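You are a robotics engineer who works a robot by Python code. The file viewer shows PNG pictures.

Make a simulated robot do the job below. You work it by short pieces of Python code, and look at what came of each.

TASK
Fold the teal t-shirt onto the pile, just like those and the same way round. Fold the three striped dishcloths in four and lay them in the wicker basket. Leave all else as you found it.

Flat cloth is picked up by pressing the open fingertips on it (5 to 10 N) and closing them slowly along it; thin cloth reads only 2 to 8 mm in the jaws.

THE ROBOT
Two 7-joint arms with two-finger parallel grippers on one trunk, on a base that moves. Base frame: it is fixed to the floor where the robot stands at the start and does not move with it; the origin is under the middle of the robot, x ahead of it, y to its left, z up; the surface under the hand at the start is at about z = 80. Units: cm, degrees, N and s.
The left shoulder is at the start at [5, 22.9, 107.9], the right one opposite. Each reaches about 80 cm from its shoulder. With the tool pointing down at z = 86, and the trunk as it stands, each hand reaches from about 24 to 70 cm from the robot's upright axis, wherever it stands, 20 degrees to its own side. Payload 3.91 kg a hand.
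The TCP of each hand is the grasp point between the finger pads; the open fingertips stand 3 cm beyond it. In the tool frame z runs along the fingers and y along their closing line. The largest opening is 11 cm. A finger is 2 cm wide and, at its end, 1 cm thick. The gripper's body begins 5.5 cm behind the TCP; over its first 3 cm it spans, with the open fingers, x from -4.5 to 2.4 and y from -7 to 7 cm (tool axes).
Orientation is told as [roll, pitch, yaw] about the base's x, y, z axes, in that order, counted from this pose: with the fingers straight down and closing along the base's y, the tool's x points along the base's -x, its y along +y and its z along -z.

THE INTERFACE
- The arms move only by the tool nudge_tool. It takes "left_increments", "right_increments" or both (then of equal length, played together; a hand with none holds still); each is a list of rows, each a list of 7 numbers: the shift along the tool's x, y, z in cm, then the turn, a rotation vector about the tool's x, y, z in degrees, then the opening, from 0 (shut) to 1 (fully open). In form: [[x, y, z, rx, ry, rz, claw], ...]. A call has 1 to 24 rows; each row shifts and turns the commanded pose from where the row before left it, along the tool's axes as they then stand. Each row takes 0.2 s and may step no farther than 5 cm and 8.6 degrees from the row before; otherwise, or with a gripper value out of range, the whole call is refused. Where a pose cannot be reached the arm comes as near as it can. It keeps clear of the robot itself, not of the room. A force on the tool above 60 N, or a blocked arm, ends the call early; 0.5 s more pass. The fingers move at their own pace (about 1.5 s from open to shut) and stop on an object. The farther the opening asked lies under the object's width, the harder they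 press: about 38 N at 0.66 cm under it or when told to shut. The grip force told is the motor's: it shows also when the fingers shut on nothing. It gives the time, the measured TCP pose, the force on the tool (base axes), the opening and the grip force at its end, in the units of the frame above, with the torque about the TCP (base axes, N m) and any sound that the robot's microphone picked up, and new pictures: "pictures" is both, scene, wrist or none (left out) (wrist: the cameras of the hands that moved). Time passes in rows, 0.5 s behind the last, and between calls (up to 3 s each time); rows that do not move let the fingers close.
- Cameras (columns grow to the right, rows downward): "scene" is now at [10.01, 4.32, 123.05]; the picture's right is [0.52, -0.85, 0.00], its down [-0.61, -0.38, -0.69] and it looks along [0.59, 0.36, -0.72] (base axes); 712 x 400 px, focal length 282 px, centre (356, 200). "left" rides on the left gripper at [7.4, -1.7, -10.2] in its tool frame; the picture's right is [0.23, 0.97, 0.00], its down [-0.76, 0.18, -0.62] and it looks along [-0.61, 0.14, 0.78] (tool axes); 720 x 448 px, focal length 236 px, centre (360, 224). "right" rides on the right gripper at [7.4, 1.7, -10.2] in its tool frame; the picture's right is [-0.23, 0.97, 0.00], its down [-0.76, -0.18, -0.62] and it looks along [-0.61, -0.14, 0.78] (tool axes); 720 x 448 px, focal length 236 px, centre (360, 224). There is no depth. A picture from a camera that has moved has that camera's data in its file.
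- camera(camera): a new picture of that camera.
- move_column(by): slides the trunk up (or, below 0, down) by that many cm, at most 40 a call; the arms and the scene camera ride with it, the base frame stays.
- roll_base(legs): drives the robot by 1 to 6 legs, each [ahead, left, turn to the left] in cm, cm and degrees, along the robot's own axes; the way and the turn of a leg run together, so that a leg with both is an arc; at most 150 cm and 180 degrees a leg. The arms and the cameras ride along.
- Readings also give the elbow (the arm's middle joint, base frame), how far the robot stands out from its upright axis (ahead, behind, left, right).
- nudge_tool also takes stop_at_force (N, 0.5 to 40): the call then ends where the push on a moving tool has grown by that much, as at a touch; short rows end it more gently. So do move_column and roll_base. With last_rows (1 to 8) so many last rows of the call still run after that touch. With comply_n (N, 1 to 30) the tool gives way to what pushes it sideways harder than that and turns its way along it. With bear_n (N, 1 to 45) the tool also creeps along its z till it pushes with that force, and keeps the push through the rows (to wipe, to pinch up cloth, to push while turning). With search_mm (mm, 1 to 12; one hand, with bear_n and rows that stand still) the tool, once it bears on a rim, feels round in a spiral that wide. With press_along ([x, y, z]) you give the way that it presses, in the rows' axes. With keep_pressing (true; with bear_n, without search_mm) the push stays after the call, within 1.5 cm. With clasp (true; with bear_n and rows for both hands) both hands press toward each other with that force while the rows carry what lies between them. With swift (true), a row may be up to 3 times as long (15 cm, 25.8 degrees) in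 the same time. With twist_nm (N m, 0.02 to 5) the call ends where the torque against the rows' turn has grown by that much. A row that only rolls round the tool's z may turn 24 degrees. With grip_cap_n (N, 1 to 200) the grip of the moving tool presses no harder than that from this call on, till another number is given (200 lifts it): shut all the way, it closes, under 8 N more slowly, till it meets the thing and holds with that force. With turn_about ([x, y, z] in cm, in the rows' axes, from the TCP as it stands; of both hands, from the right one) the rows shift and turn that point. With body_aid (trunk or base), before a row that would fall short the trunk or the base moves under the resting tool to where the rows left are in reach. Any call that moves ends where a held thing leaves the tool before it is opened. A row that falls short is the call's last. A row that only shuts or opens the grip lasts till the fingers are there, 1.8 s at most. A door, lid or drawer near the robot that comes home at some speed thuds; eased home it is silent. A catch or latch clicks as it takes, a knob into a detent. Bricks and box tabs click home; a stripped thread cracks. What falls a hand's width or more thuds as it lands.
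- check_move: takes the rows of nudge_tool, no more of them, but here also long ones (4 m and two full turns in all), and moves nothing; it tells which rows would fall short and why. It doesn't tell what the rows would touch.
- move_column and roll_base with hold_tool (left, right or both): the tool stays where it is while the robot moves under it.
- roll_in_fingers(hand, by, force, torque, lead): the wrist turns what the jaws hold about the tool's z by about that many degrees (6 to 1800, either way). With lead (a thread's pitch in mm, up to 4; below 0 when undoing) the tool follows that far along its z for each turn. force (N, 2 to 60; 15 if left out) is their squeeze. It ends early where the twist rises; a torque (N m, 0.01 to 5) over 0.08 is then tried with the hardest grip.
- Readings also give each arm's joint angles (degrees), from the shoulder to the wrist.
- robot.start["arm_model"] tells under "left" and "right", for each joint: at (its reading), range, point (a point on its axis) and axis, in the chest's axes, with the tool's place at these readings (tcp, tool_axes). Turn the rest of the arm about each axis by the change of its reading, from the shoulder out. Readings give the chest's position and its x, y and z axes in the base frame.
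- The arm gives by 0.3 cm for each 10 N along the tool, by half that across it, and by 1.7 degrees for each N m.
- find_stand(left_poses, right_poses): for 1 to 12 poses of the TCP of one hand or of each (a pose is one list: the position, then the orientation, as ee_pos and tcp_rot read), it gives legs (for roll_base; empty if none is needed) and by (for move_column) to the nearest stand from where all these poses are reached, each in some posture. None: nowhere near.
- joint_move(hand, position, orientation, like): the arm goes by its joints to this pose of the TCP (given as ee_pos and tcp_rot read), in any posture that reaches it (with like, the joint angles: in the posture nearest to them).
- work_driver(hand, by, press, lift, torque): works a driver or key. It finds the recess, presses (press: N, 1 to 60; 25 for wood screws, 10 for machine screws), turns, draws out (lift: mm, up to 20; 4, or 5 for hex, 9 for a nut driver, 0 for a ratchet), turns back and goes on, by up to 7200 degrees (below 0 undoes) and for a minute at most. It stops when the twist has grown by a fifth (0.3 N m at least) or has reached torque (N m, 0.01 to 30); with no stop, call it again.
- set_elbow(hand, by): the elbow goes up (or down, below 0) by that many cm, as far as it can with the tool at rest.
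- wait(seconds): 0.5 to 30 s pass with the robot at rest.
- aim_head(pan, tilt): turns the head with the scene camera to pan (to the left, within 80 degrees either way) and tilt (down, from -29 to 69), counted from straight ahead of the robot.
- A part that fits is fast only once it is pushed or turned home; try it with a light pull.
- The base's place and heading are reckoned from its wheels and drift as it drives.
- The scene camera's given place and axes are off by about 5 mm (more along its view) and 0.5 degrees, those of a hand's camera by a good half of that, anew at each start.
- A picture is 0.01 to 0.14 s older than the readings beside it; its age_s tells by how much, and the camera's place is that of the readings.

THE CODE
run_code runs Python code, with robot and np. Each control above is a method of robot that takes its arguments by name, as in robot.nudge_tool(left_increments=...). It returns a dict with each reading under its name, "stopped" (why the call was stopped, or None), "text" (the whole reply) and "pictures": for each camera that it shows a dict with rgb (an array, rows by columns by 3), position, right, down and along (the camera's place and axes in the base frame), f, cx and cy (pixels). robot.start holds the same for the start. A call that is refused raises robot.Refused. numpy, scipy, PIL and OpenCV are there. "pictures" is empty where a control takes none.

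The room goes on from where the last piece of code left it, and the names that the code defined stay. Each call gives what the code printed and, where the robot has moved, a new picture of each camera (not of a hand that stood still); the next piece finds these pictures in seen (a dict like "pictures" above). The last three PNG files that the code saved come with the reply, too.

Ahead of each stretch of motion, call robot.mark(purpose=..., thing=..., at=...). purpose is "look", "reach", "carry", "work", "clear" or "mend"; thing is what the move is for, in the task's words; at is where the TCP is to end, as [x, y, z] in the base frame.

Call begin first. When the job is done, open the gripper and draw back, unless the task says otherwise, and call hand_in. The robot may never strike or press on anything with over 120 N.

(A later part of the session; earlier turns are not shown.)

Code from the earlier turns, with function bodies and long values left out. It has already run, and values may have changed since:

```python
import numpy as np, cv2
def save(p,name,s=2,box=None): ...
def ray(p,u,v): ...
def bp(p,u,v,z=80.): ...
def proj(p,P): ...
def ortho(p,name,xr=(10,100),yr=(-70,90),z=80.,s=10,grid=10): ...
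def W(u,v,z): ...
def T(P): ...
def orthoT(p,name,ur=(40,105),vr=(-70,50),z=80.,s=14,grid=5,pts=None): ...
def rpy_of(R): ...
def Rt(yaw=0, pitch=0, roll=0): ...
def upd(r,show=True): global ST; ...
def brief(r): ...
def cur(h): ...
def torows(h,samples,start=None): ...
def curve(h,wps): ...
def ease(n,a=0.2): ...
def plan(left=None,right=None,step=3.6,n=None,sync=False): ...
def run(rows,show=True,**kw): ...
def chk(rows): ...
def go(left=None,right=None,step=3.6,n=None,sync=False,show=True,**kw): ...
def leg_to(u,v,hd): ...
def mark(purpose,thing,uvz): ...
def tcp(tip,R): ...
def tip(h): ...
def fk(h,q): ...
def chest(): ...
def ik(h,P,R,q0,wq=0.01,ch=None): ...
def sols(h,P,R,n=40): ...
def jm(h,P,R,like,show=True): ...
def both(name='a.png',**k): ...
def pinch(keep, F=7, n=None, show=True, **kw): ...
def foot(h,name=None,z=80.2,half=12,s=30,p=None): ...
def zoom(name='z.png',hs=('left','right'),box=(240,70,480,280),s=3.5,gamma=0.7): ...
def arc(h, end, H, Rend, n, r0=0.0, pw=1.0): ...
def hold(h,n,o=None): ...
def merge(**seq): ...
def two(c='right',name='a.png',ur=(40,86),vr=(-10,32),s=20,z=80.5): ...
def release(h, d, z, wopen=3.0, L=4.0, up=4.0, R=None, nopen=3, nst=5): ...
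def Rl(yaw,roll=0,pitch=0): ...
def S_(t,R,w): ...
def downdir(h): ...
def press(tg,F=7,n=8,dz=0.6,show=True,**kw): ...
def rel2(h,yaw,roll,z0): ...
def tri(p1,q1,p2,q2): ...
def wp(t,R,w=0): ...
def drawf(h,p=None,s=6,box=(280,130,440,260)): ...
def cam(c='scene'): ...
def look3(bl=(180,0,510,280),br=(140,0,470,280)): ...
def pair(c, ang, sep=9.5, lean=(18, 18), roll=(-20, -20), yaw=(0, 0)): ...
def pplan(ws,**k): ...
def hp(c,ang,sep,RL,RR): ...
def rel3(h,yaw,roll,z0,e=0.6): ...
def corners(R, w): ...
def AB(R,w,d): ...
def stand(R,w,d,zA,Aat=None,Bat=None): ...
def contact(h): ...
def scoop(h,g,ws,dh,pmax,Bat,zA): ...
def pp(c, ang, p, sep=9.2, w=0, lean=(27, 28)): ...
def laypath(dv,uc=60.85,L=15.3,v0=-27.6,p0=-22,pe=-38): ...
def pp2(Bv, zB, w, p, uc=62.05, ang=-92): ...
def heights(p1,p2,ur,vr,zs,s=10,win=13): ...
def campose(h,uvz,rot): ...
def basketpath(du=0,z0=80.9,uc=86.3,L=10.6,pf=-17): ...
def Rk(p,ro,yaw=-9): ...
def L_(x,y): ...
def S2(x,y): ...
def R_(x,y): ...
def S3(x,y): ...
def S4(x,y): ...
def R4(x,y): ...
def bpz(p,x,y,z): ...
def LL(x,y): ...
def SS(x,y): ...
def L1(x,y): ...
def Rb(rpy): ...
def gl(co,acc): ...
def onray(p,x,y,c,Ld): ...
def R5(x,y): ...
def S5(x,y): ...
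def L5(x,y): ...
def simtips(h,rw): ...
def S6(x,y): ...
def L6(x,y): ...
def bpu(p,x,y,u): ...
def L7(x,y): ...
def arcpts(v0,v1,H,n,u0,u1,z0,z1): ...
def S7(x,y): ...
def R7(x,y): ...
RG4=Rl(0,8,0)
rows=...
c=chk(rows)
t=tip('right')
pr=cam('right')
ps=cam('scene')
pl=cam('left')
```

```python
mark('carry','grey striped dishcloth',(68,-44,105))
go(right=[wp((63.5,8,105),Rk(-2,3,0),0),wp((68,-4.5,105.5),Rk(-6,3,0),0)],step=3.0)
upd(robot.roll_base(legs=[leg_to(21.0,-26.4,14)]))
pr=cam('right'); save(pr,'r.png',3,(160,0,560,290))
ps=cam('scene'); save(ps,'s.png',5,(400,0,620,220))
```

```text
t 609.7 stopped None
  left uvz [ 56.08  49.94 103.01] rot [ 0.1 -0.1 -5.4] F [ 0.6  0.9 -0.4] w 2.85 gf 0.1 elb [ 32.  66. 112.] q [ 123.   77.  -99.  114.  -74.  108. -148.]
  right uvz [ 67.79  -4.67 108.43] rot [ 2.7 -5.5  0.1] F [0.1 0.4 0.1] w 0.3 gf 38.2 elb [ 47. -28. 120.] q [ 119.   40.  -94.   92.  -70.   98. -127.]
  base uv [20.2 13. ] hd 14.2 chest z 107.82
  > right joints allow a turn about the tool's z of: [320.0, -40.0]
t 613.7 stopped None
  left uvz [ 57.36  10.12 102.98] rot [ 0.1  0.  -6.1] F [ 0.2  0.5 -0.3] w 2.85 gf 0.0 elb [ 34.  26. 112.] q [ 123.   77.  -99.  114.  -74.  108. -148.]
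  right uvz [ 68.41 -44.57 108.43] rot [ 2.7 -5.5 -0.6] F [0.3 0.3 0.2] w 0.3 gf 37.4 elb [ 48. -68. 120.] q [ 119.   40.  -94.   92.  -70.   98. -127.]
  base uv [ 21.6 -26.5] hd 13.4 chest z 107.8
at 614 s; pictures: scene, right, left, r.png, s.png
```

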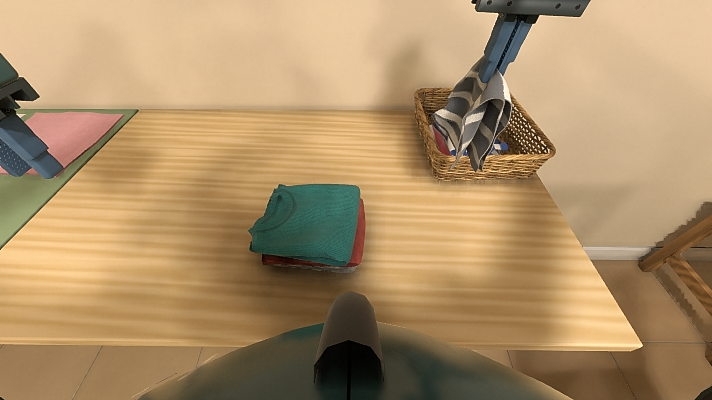

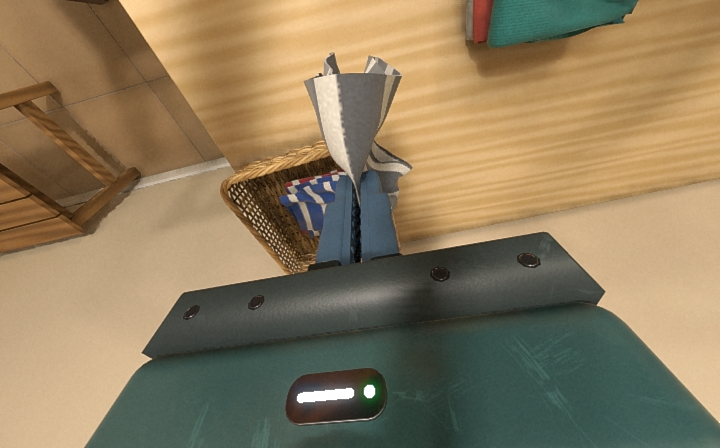

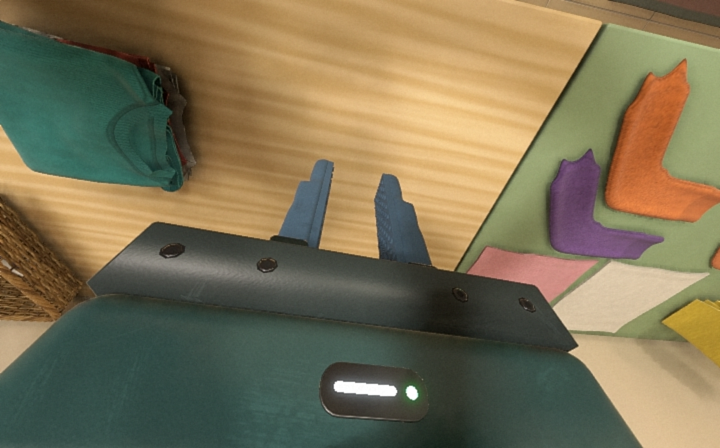

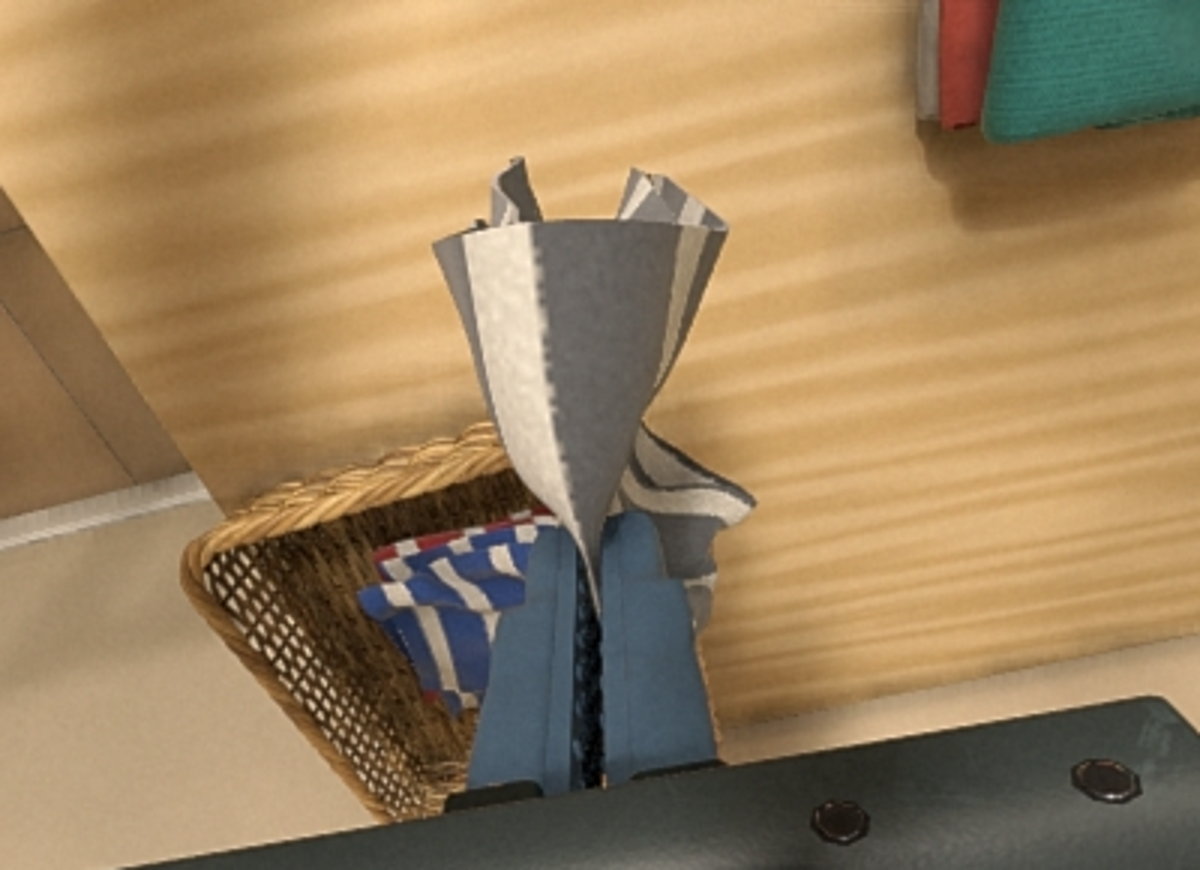

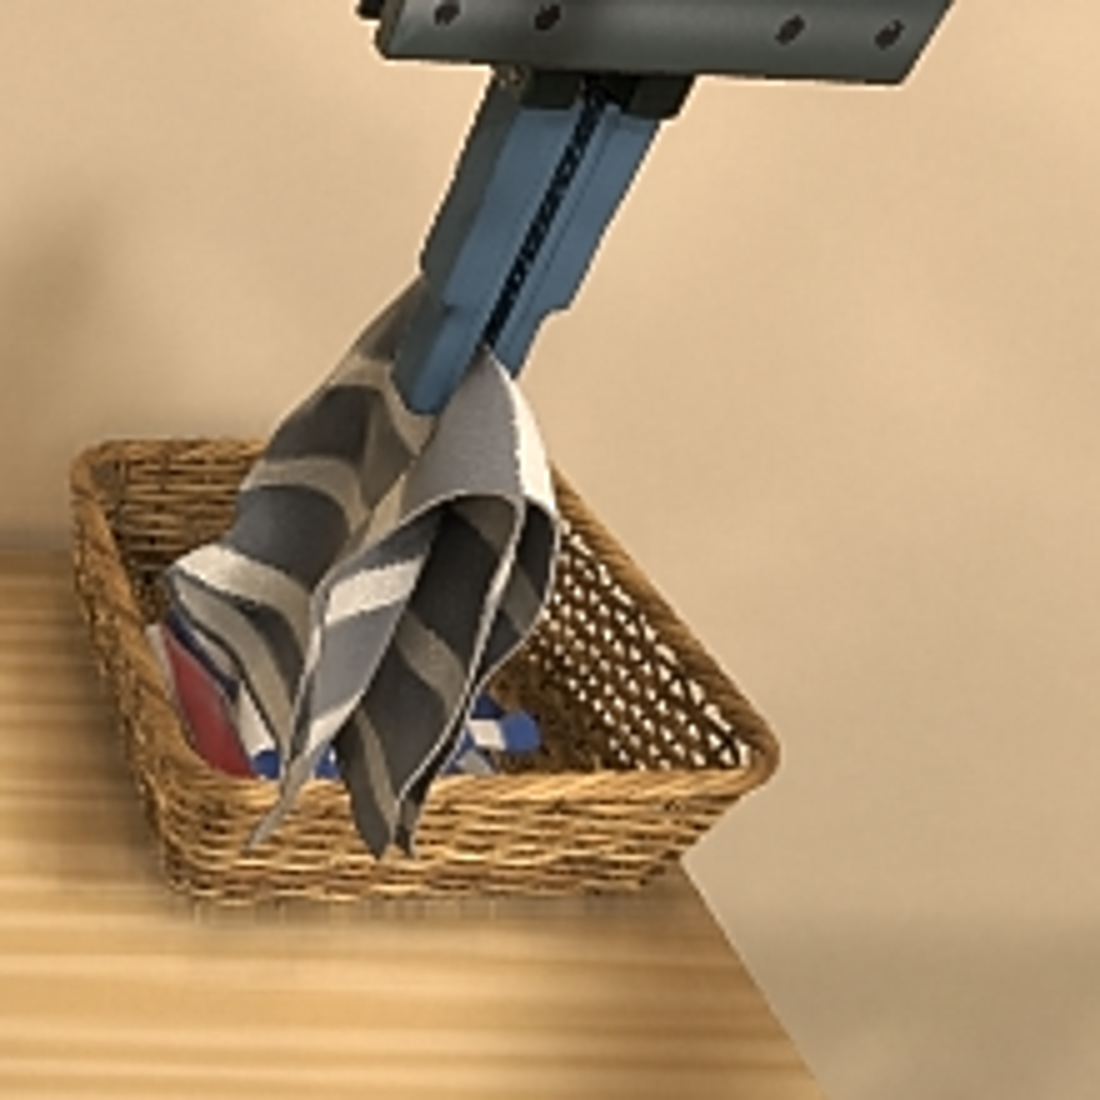

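```python
orthoT(ps,'o.png',(68,108),(-72,-32),z=87.2,s=24,grid=2)
def S8(x,y): return (400+x/5,y/5)
def R8(x,y): return (160+x/3,y/3)
print('L3 near corner',tri(ps,S8(248,852),pr,R8(632,168)))
print('L2 near corner',tri(ps,S8(412,857),pr,R8(520,157)))
print('far tube end',tri(ps,S8(165,577),pr,R8(757,503)))
print('blue near right',tri(ps,S8(540,733),pr,R8(360,598)))
print('rim near right',tri(ps,S8(778,757),pr,R8(183,565)))
print(tip('right'))
```

```text
L3 near corner (array([ 64.2, -41.4,  93.3]), 0.59)
L2 near corner (array([ 62.7, -44.9,  94.8]), 0.67)
far tube end (array([ 73.6, -39.7,  97.1]), 0.18)
blue near right (array([ 81.5, -60.4,  84.5]), 0.37)
rim near right (array([ 74.8, -65.4,  88.5]), 0.21)
[ 68.6973858  -44.43528544 105.44712645]
at 614 s; pictures: o.png
```

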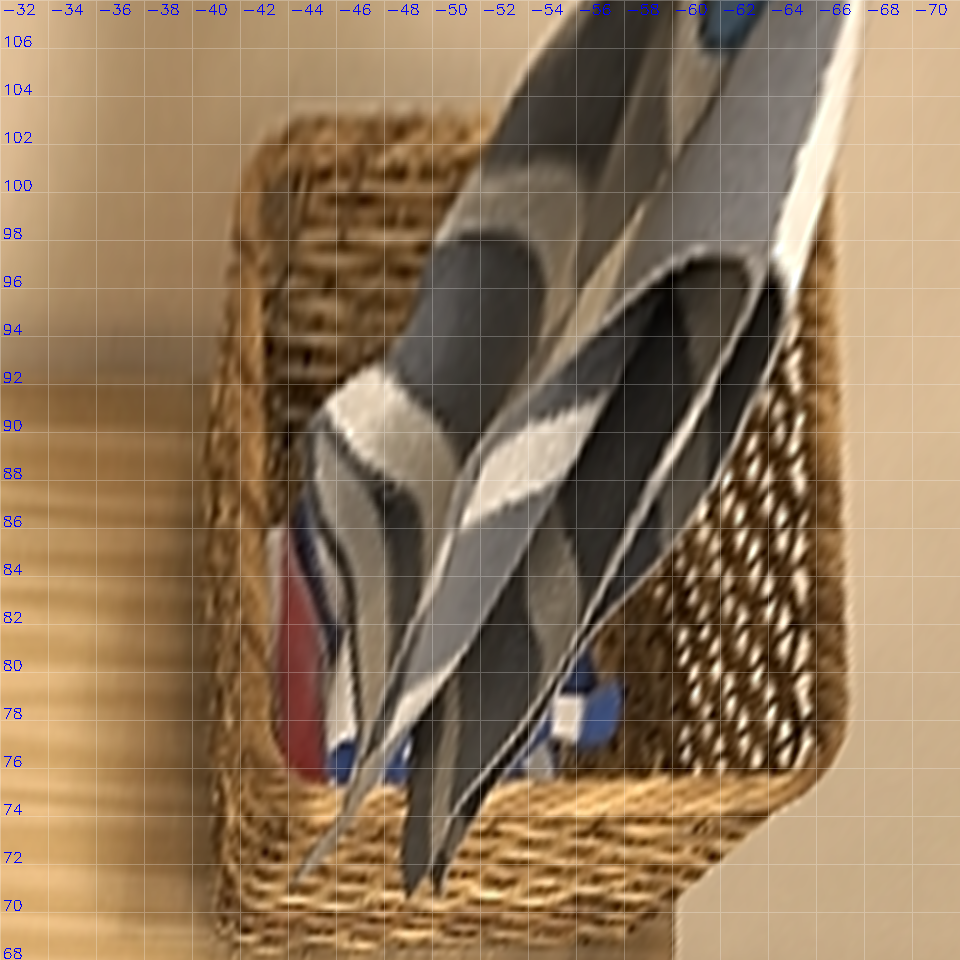

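```python
mark('carry','grey striped dishcloth',(88,-47.8,97.6))
rows=plan(right=[wp((79,-46.3,104.6),Rk(-12,3,-2),0),wp((86.3,-47.4,101.6),Rk(-16,4,-3),0),wp((87.8,-47.8,97.6),Rk(-16,5,-3),0)],step=2.6)
c=chk(rows); print(c['text'][:400])
if 'every row' in c['text']:
    run(rows)
    pr=cam('right'); save(pr,'r.png',3,(160,0,560,290))
    ps=cam('scene'); save(ps,'s.png',6,(400,40,570,190))
```

```text
rows 11 | every row is in reach
every row is in reach
t 616.9 stopped None
  left uvz [ 57.35  10.11 102.99] rot [ 0.1  0.  -6.1] F [ 0.3  0.7 -0.1] w 2.85 gf 0.1 elb [ 34.  26. 112.] q [ 123.   77.  -99.  114.  -74.  108. -148.]
  right uvz [ 86.93 -48.09 100.54] rot [  5.9 -15.7  -3.1] F [ 0.4 -0.1  0.7] w 0.3 gf 38.5 elb [ 54. -61. 114.] q [ 103.   24.  -95.   50.  -83.   81. -153.]
  base uv [ 21.6 -26.5] hd 13.4 chest z 107.8
  > right joints allow a turn about the tool's z of: [330.0, -20.0]
at 617 s; pictures: scene, right, r.png, s.png
```

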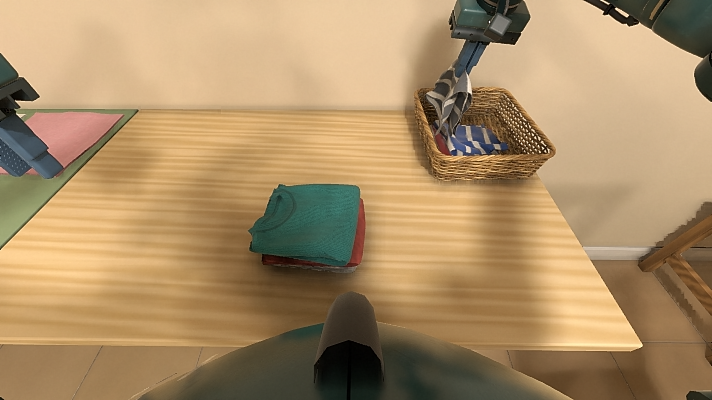

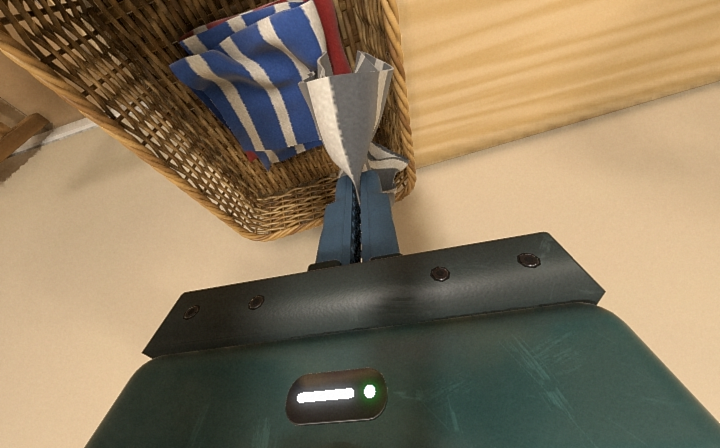

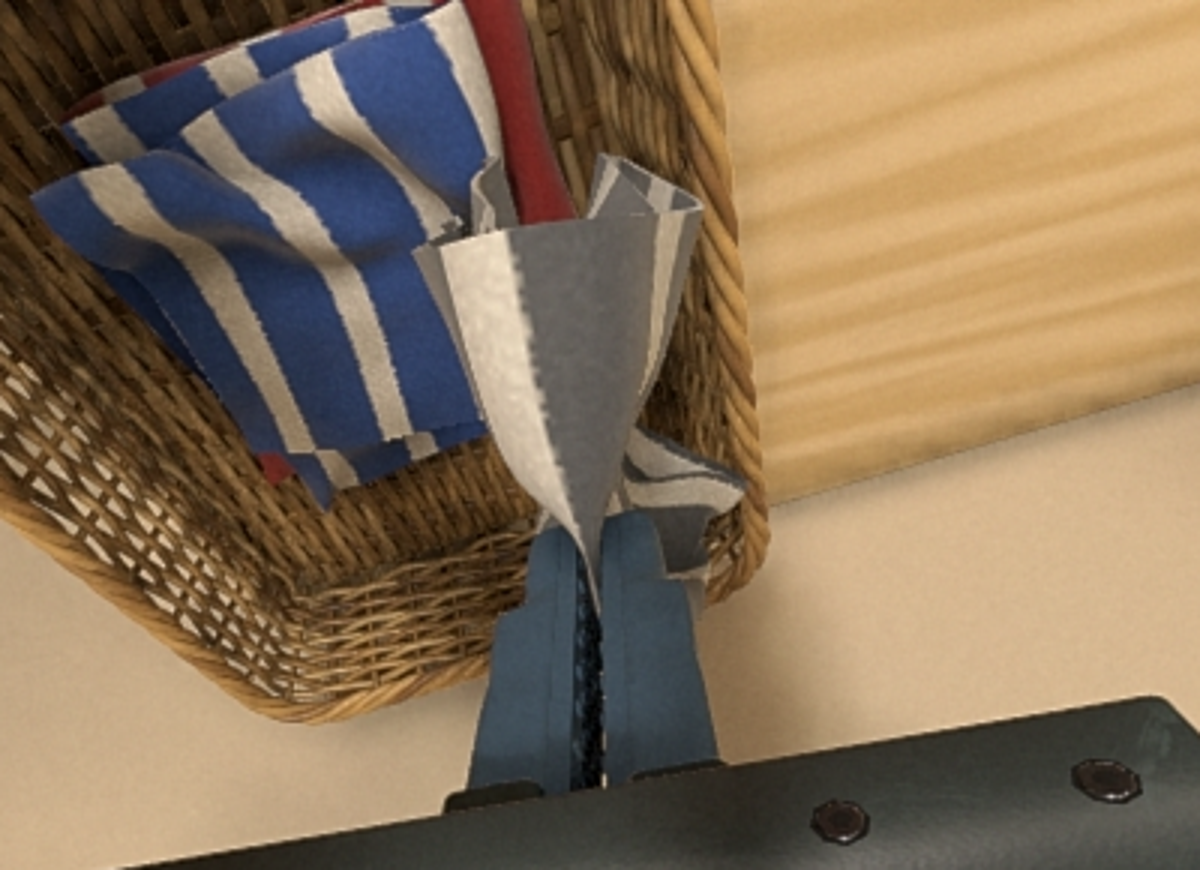

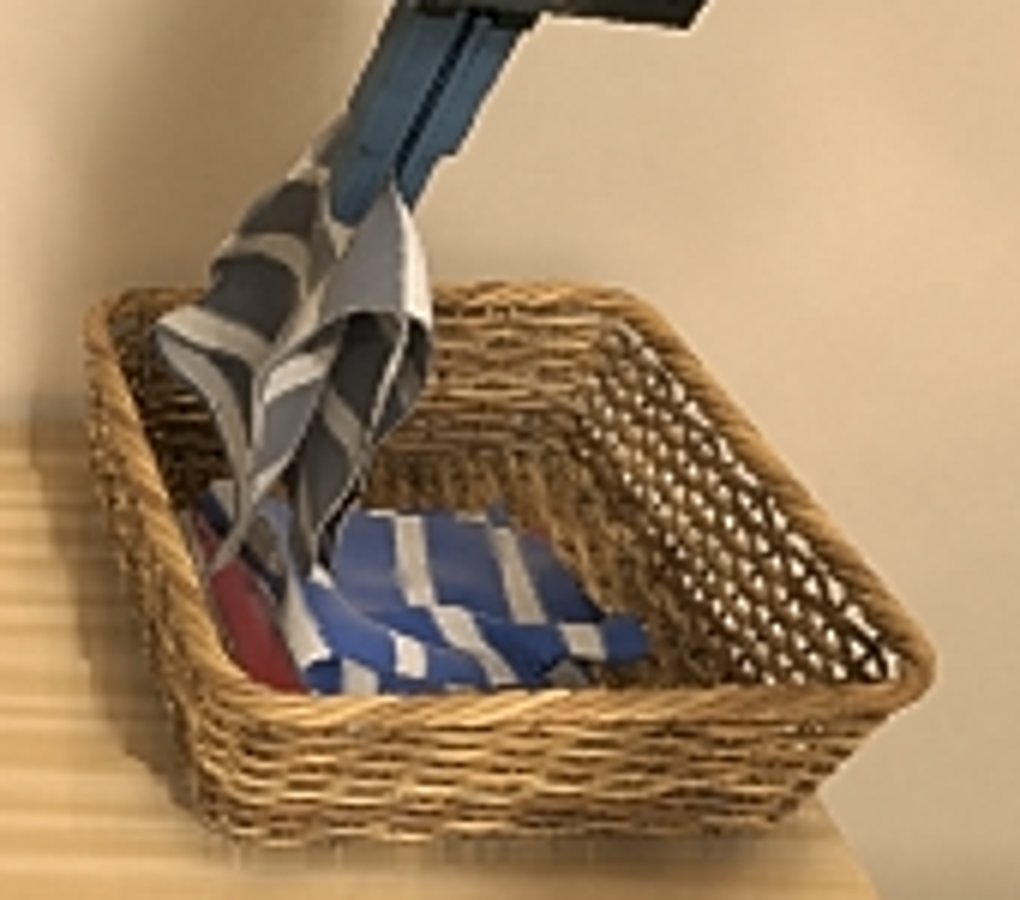

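```python
def S9(x,y): return (400+x/6,40+y/6)
for nm,a,b in [('L3 near',S9(208,577),R8(602,155)),('L2 near',S9(330,570),R8(497,157)),('tube end',S9(157,328),R8(745,492)),('blue NR',S9(648,640),R8(30,198)),('blue near-left fold',S9(315,660),R8(448,5)),('blue ridge',S9(460,610),R8(340,255)),('blue far stripe',S9(408,517),R8(395,437)),('blue far right',S9(500,505),R8(328,508)),('rim FR',S9(630,290),R8(300,722))]:
    print(nm,tri(ps,a,pr,b))
print(tip('right'))
```

```text
L3 near (array([ 85. , -44.9,  84.8]), 0.41)
L2 near (array([ 83.5, -48.2,  86.5]), 0.68)
tube end (array([ 93.7, -43.3,  90.3]), 0.05)
blue NR (array([ 81.4, -60.1,  84.7]), 0.14)
blue near-left fold (array([ 81. , -48. ,  84.2]), 0.04)
blue ridge (array([ 85.4, -54.3,  83.2]), 1.13)
blue far stripe (array([ 92.6, -55.3,  82.5]), 0.37)
blue far right (array([ 95.6, -60.4,  81.1]), 0.05)
rim FR (array([102.2, -65.6,  87.4]), 0.53)
[ 87.75152176 -47.82408535  97.66722342]
at 617 s; pictures: none, as the robot has not moved
```

```python
mark('carry','grey striped dishcloth',(87.8,-58,84.8))
P=[((87.8,-46.9,96.2),-16,6,3),((87.8,-47.5,94.6),-16,9,6),((87.8,-49.4,93.1),-16,12,5),((87.8,-51.8,91.5),-16,14,2),((87.8,-54.3,89.5),-16,14,-1),((87.8,-56.5,87.2),-16,11,-4),((87.8,-58.0,84.9),-16,6,-6)]
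rows=plan(right=[wp(p_,Rk(a,b,y),0) for p_,a,b,y in P],step=1.3)
c=chk(rows); print(c['text'][:400])
if 'every row' in c['text']:
    run(rows)
    pr=cam('right'); save(pr,'r.png',3,(200,0,600,290))
    ps=cam('scene'); save(ps,'s.png',6,(400,40,570,190))
```

```text
rows 19 | every row is in reach
every row is in reach
t 621.5 stopped None
  left uvz [ 57.35  10.1  102.99] rot [ 0.1  0.  -6.1] F [0.3 0.3 0. ] w 2.85 gf 0.0 elb [ 34.  26. 112.] q [ 123.   77.  -99.  114.  -74.  108. -148.]
  right uvz [ 87.02 -58.38  87.73] rot [  7.6 -15.5  -6.3] F [0.3 0.  0.7] w 0.3 gf 38.0 elb [ 52. -66. 108.] q [  91.   35.  -97.   50.  -83.   68. -161.]
  base uv [ 21.6 -26.5] hd 13.4 chest z 107.78
  > right joints allow a turn about the tool's z of: [330.0, -10.0]
at 621 s; pictures: scene, right, r.png, s.png
```

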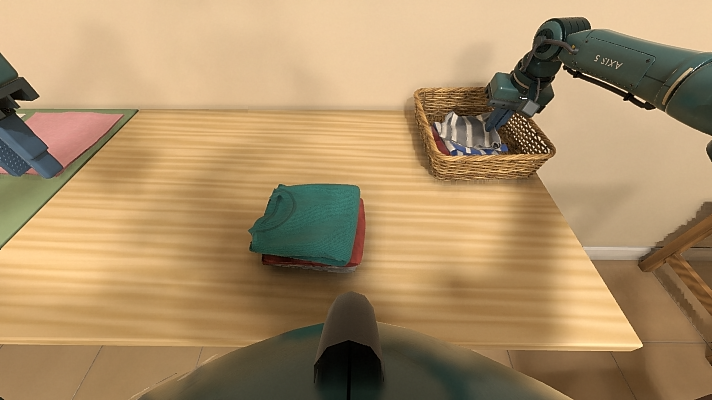

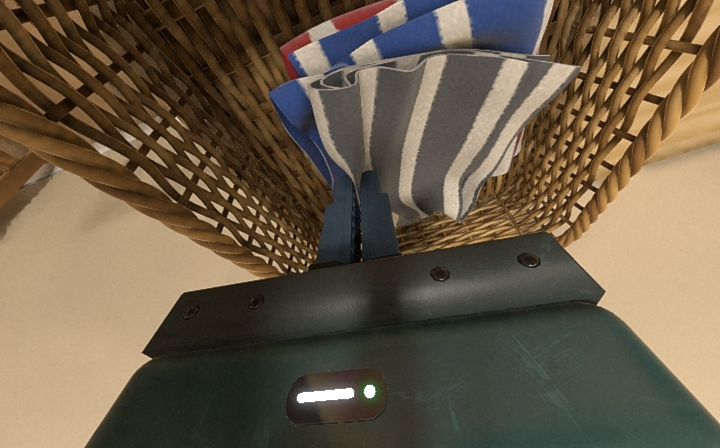

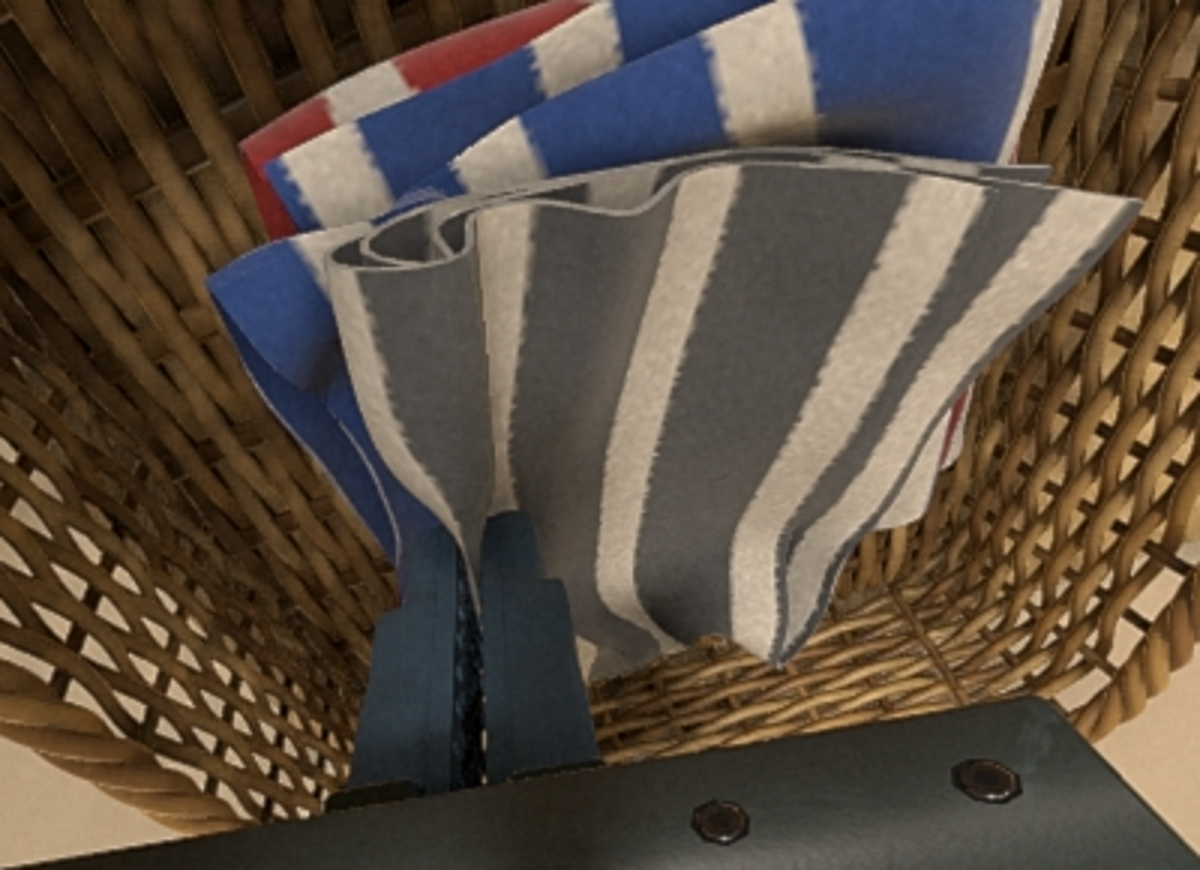

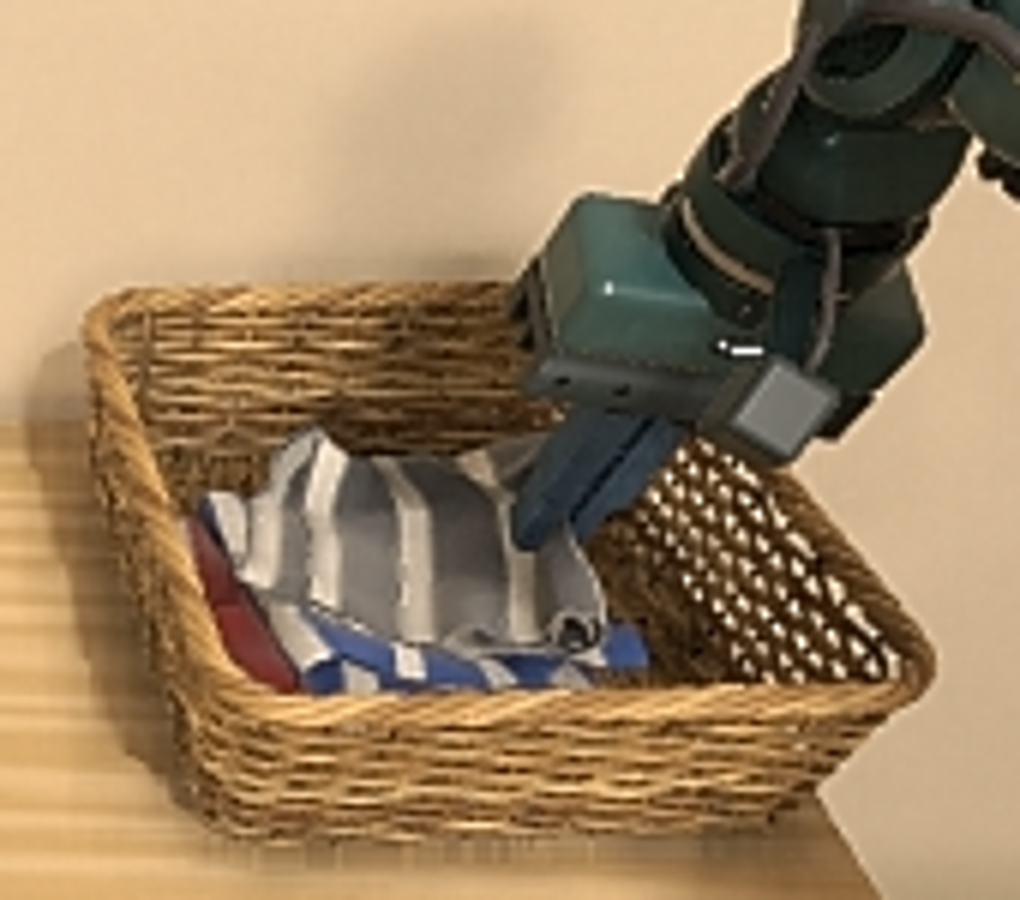

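```python
mark('clear','grey striped dishcloth',(85,-57.5,96))
Rr=Rk(-16,3,-7)
seq=[(0.3,84.5,1.2),(0.65,84.4,1.9),(1,84.4,2.5),(1.6,84.4,2.5),(2.2,84.4,2.5),(2.4,85.1,2.5),(2.1,87,2.5),(1.4,89.8,2.5)]
sm=[S_((87.8,-58.0-a,z),Rr,w) for a,z,w in seq]+[S_((86.8,-58.5,93),Rr,2.5),S_((85.3,-57.5,96),Rr,2.5)]
r=torows('right',sm)
c=chk({'right':r}); print(c['text'][:400])
if 'every row' in c['text']:
    run({'right':r})
    pr=cam('right'); save(pr,'r.png',3.5,(220,0,560,260))
    ps=cam('scene'); save(ps,'s.png',7,(405,70,565,190))
```

```text
rows 10 | every row is in reach
every row is in reach
t 623.9 stopped None
  left uvz [ 57.36  10.09 102.98] rot [ 0.1  0.  -6.1] F [0.4 0.7 0. ] w 2.85 gf 0.0 elb [ 34.  26. 112.] q [ 123.   77.  -99.  114.  -74.  108. -148.]
  right uvz [ 84.48 -57.59  98.91] rot [  4.7 -15.3  -7.2] F [ 0.5 -0.   0.9] w 2.44 gf 0.0 elb [ 51. -67. 113.] q [ 103.   38.  -97.   59.  -85.   81. -153.]
  base uv [ 21.6 -26.5] hd 13.4 chest z 107.77
  > right joints allow a turn about the tool's z of: [330.0, -10.0]
at 624 s; pictures: scene, right, r.png, s.png
```

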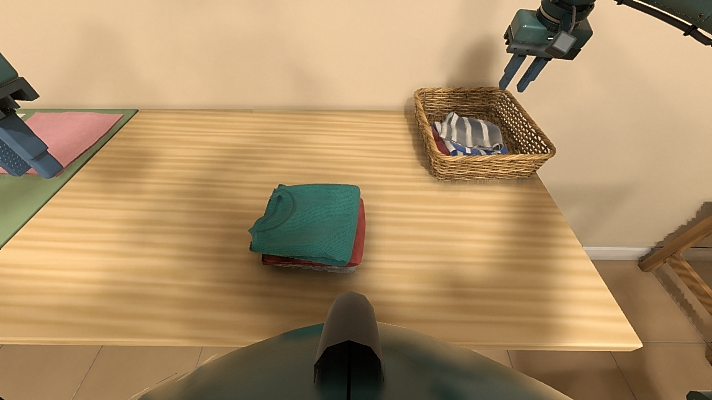

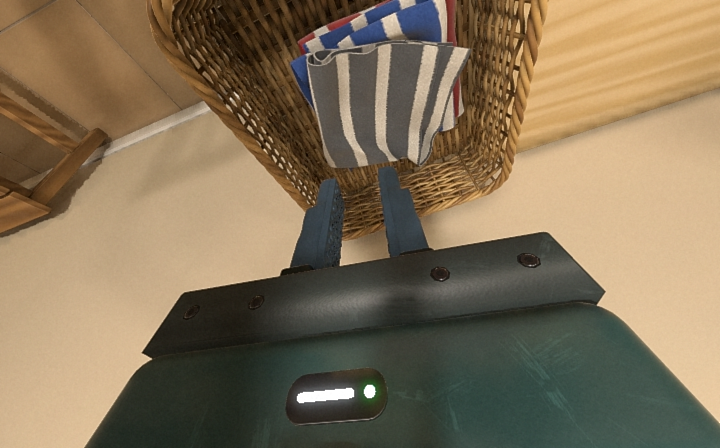

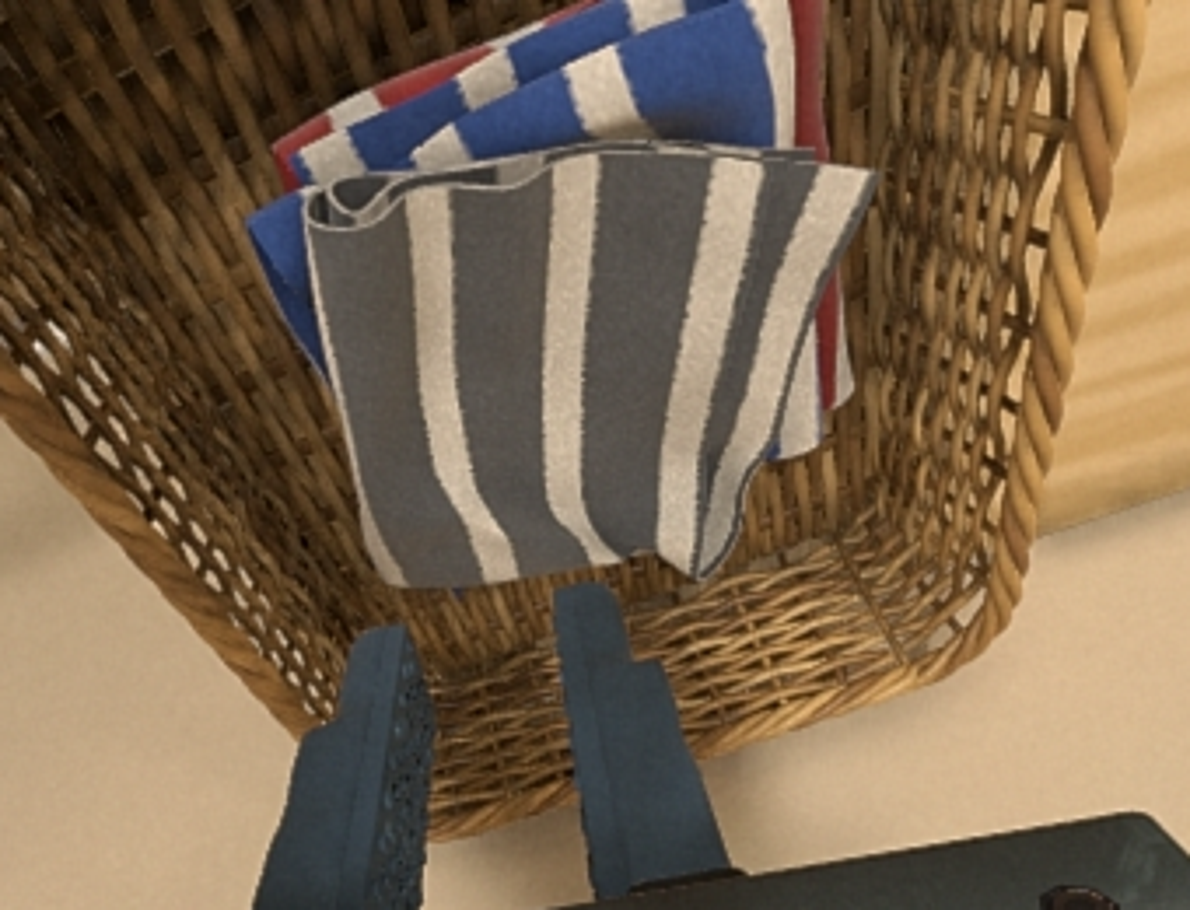

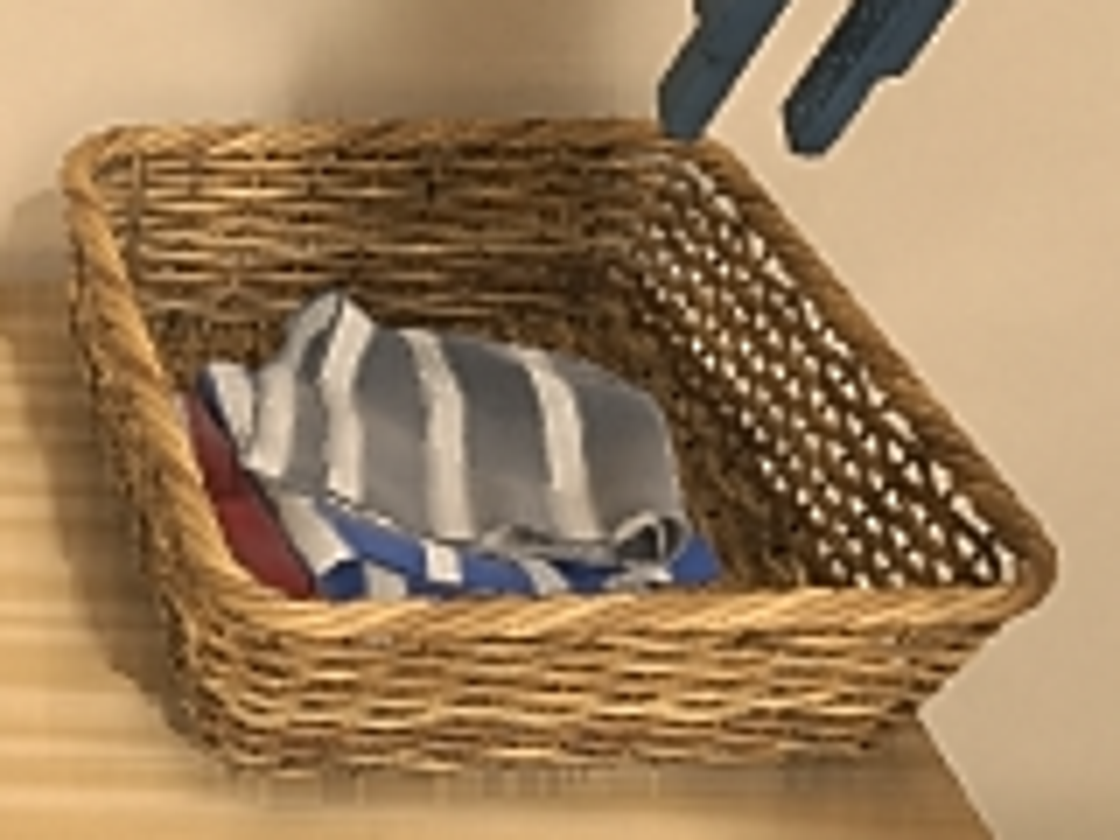

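```python
def Sa(x,y): return (405+x/7,70+y/7)
def Ra(x,y): return (220+x/3.5,y/3.5)
for nm,a,b in [('tube end',Sa(340,292),Ra(702,580)),('near right loop top',Sa(665,517),Ra(335,228)),('L3 near',Sa(243,465),Ra(878,170)),('stripe2 near',Sa(455,538),Ra(738,160)),('stripe3 near',Sa(580,540),Ra(577,157)),('far stripe3',Sa(530,352),Ra(498,580)),('far right',Sa(650,395),Ra(395,585))]:
    print(nm,tri(ps,a,pr,b))
orthoT(pr,'o.png',(76,102),(-66,-40),z=84.5,s=36,grid=2)
```

```text
tube end (array([ 96. , -51.7,  84.5]), 0.15)
near right loop top (array([ 81.6, -58.3,  85.2]), 0.33)
L3 near (array([ 85.3, -46. ,  84.6]), 0.04)
stripe2 near (array([ 82.2, -50.7,  85.5]), 3.11)
stripe3 near (array([ 80.9, -54. ,  86. ]), 2.66)
far stripe3 (array([ 94.1, -58.5,  83.2]), 0.0)
far right (array([ 93. , -62.4,  82.3]), 0.82)
at 624 s; pictures: o.png
```

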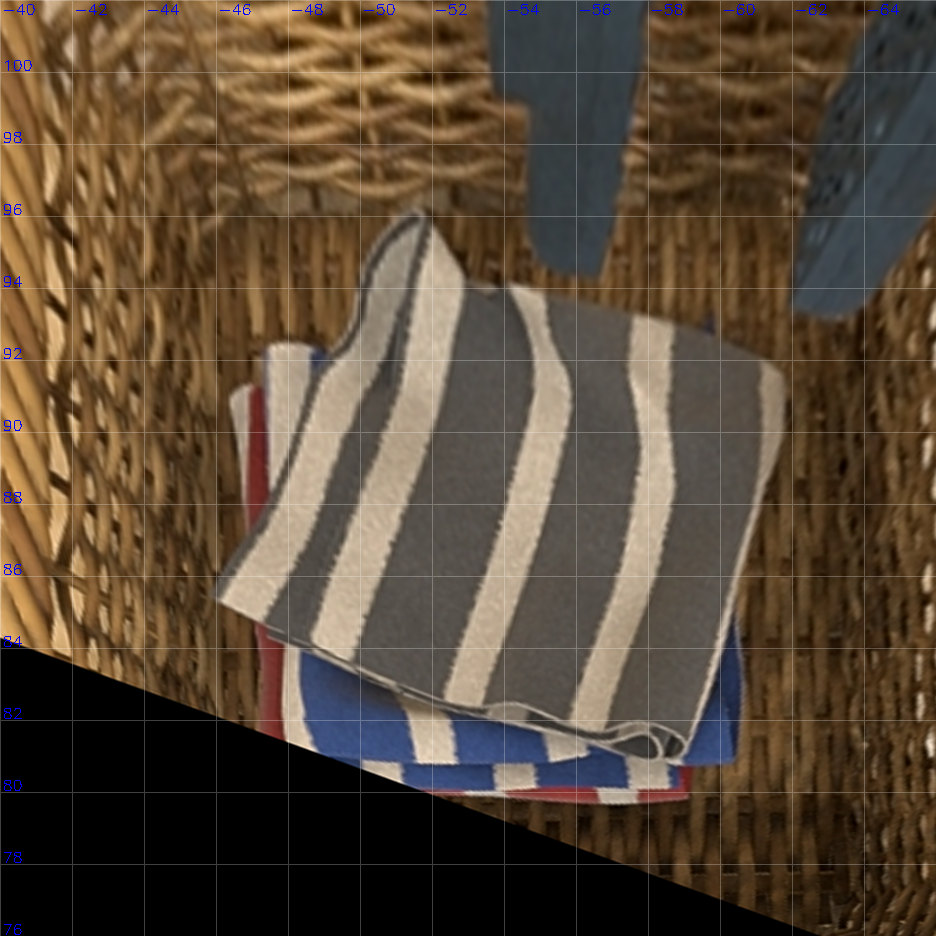

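```python
mark('clear','grey striped dishcloth',(58,-47,101))
rows=plan(right=[wp((74,-53,100),Rk(-9,1,-4),7),wp((58,-47,101),Rl(0,0,0),11)],step=3.6)
n=len(rows['right'])
rows['left']=[[0,0,0,0,0,0,min(1,(2.85+(11-2.85)*(i+1)/n)/11)] for i in range(n)]
run(rows)
ps=cam('scene'); save(ps,'s.png',2)
save(ps,'s2.png',8,(235,170,380,285))
pl=cam('left'); save(pl,'l.png',4,(0,0,240,220))
```

```text
t 626.2 stopped None
  left uvz [ 57.35  10.1  102.99] rot [ 0.   0.1 -6.1] F [0.5 0.7 0.2] w 10.99 gf 0.0 elb [ 34.  26. 112.] q [ 123.   77.  -99.  113.  -74.  108. -148.]
  right uvz [ 57.94 -47.15 103.97] rot [ 0.3 -0.3  0.2] F [0.4 0.3 0.4] w 10.99 gf 0.1 elb [ 43. -73. 117.] q [ 119.   53.  -94.  117.  -66.   99. -116.]
  base uv [ 21.6 -26.5] hd 13.4 chest z 107.86
  > left joints allow a turn about the tool's z of: [20.0, -320.0]
  > right joints allow a turn about the tool's z of: [300.0, -60.0]
at 626 s; pictures: scene, right, left, s.png, s2.png, l.png
```

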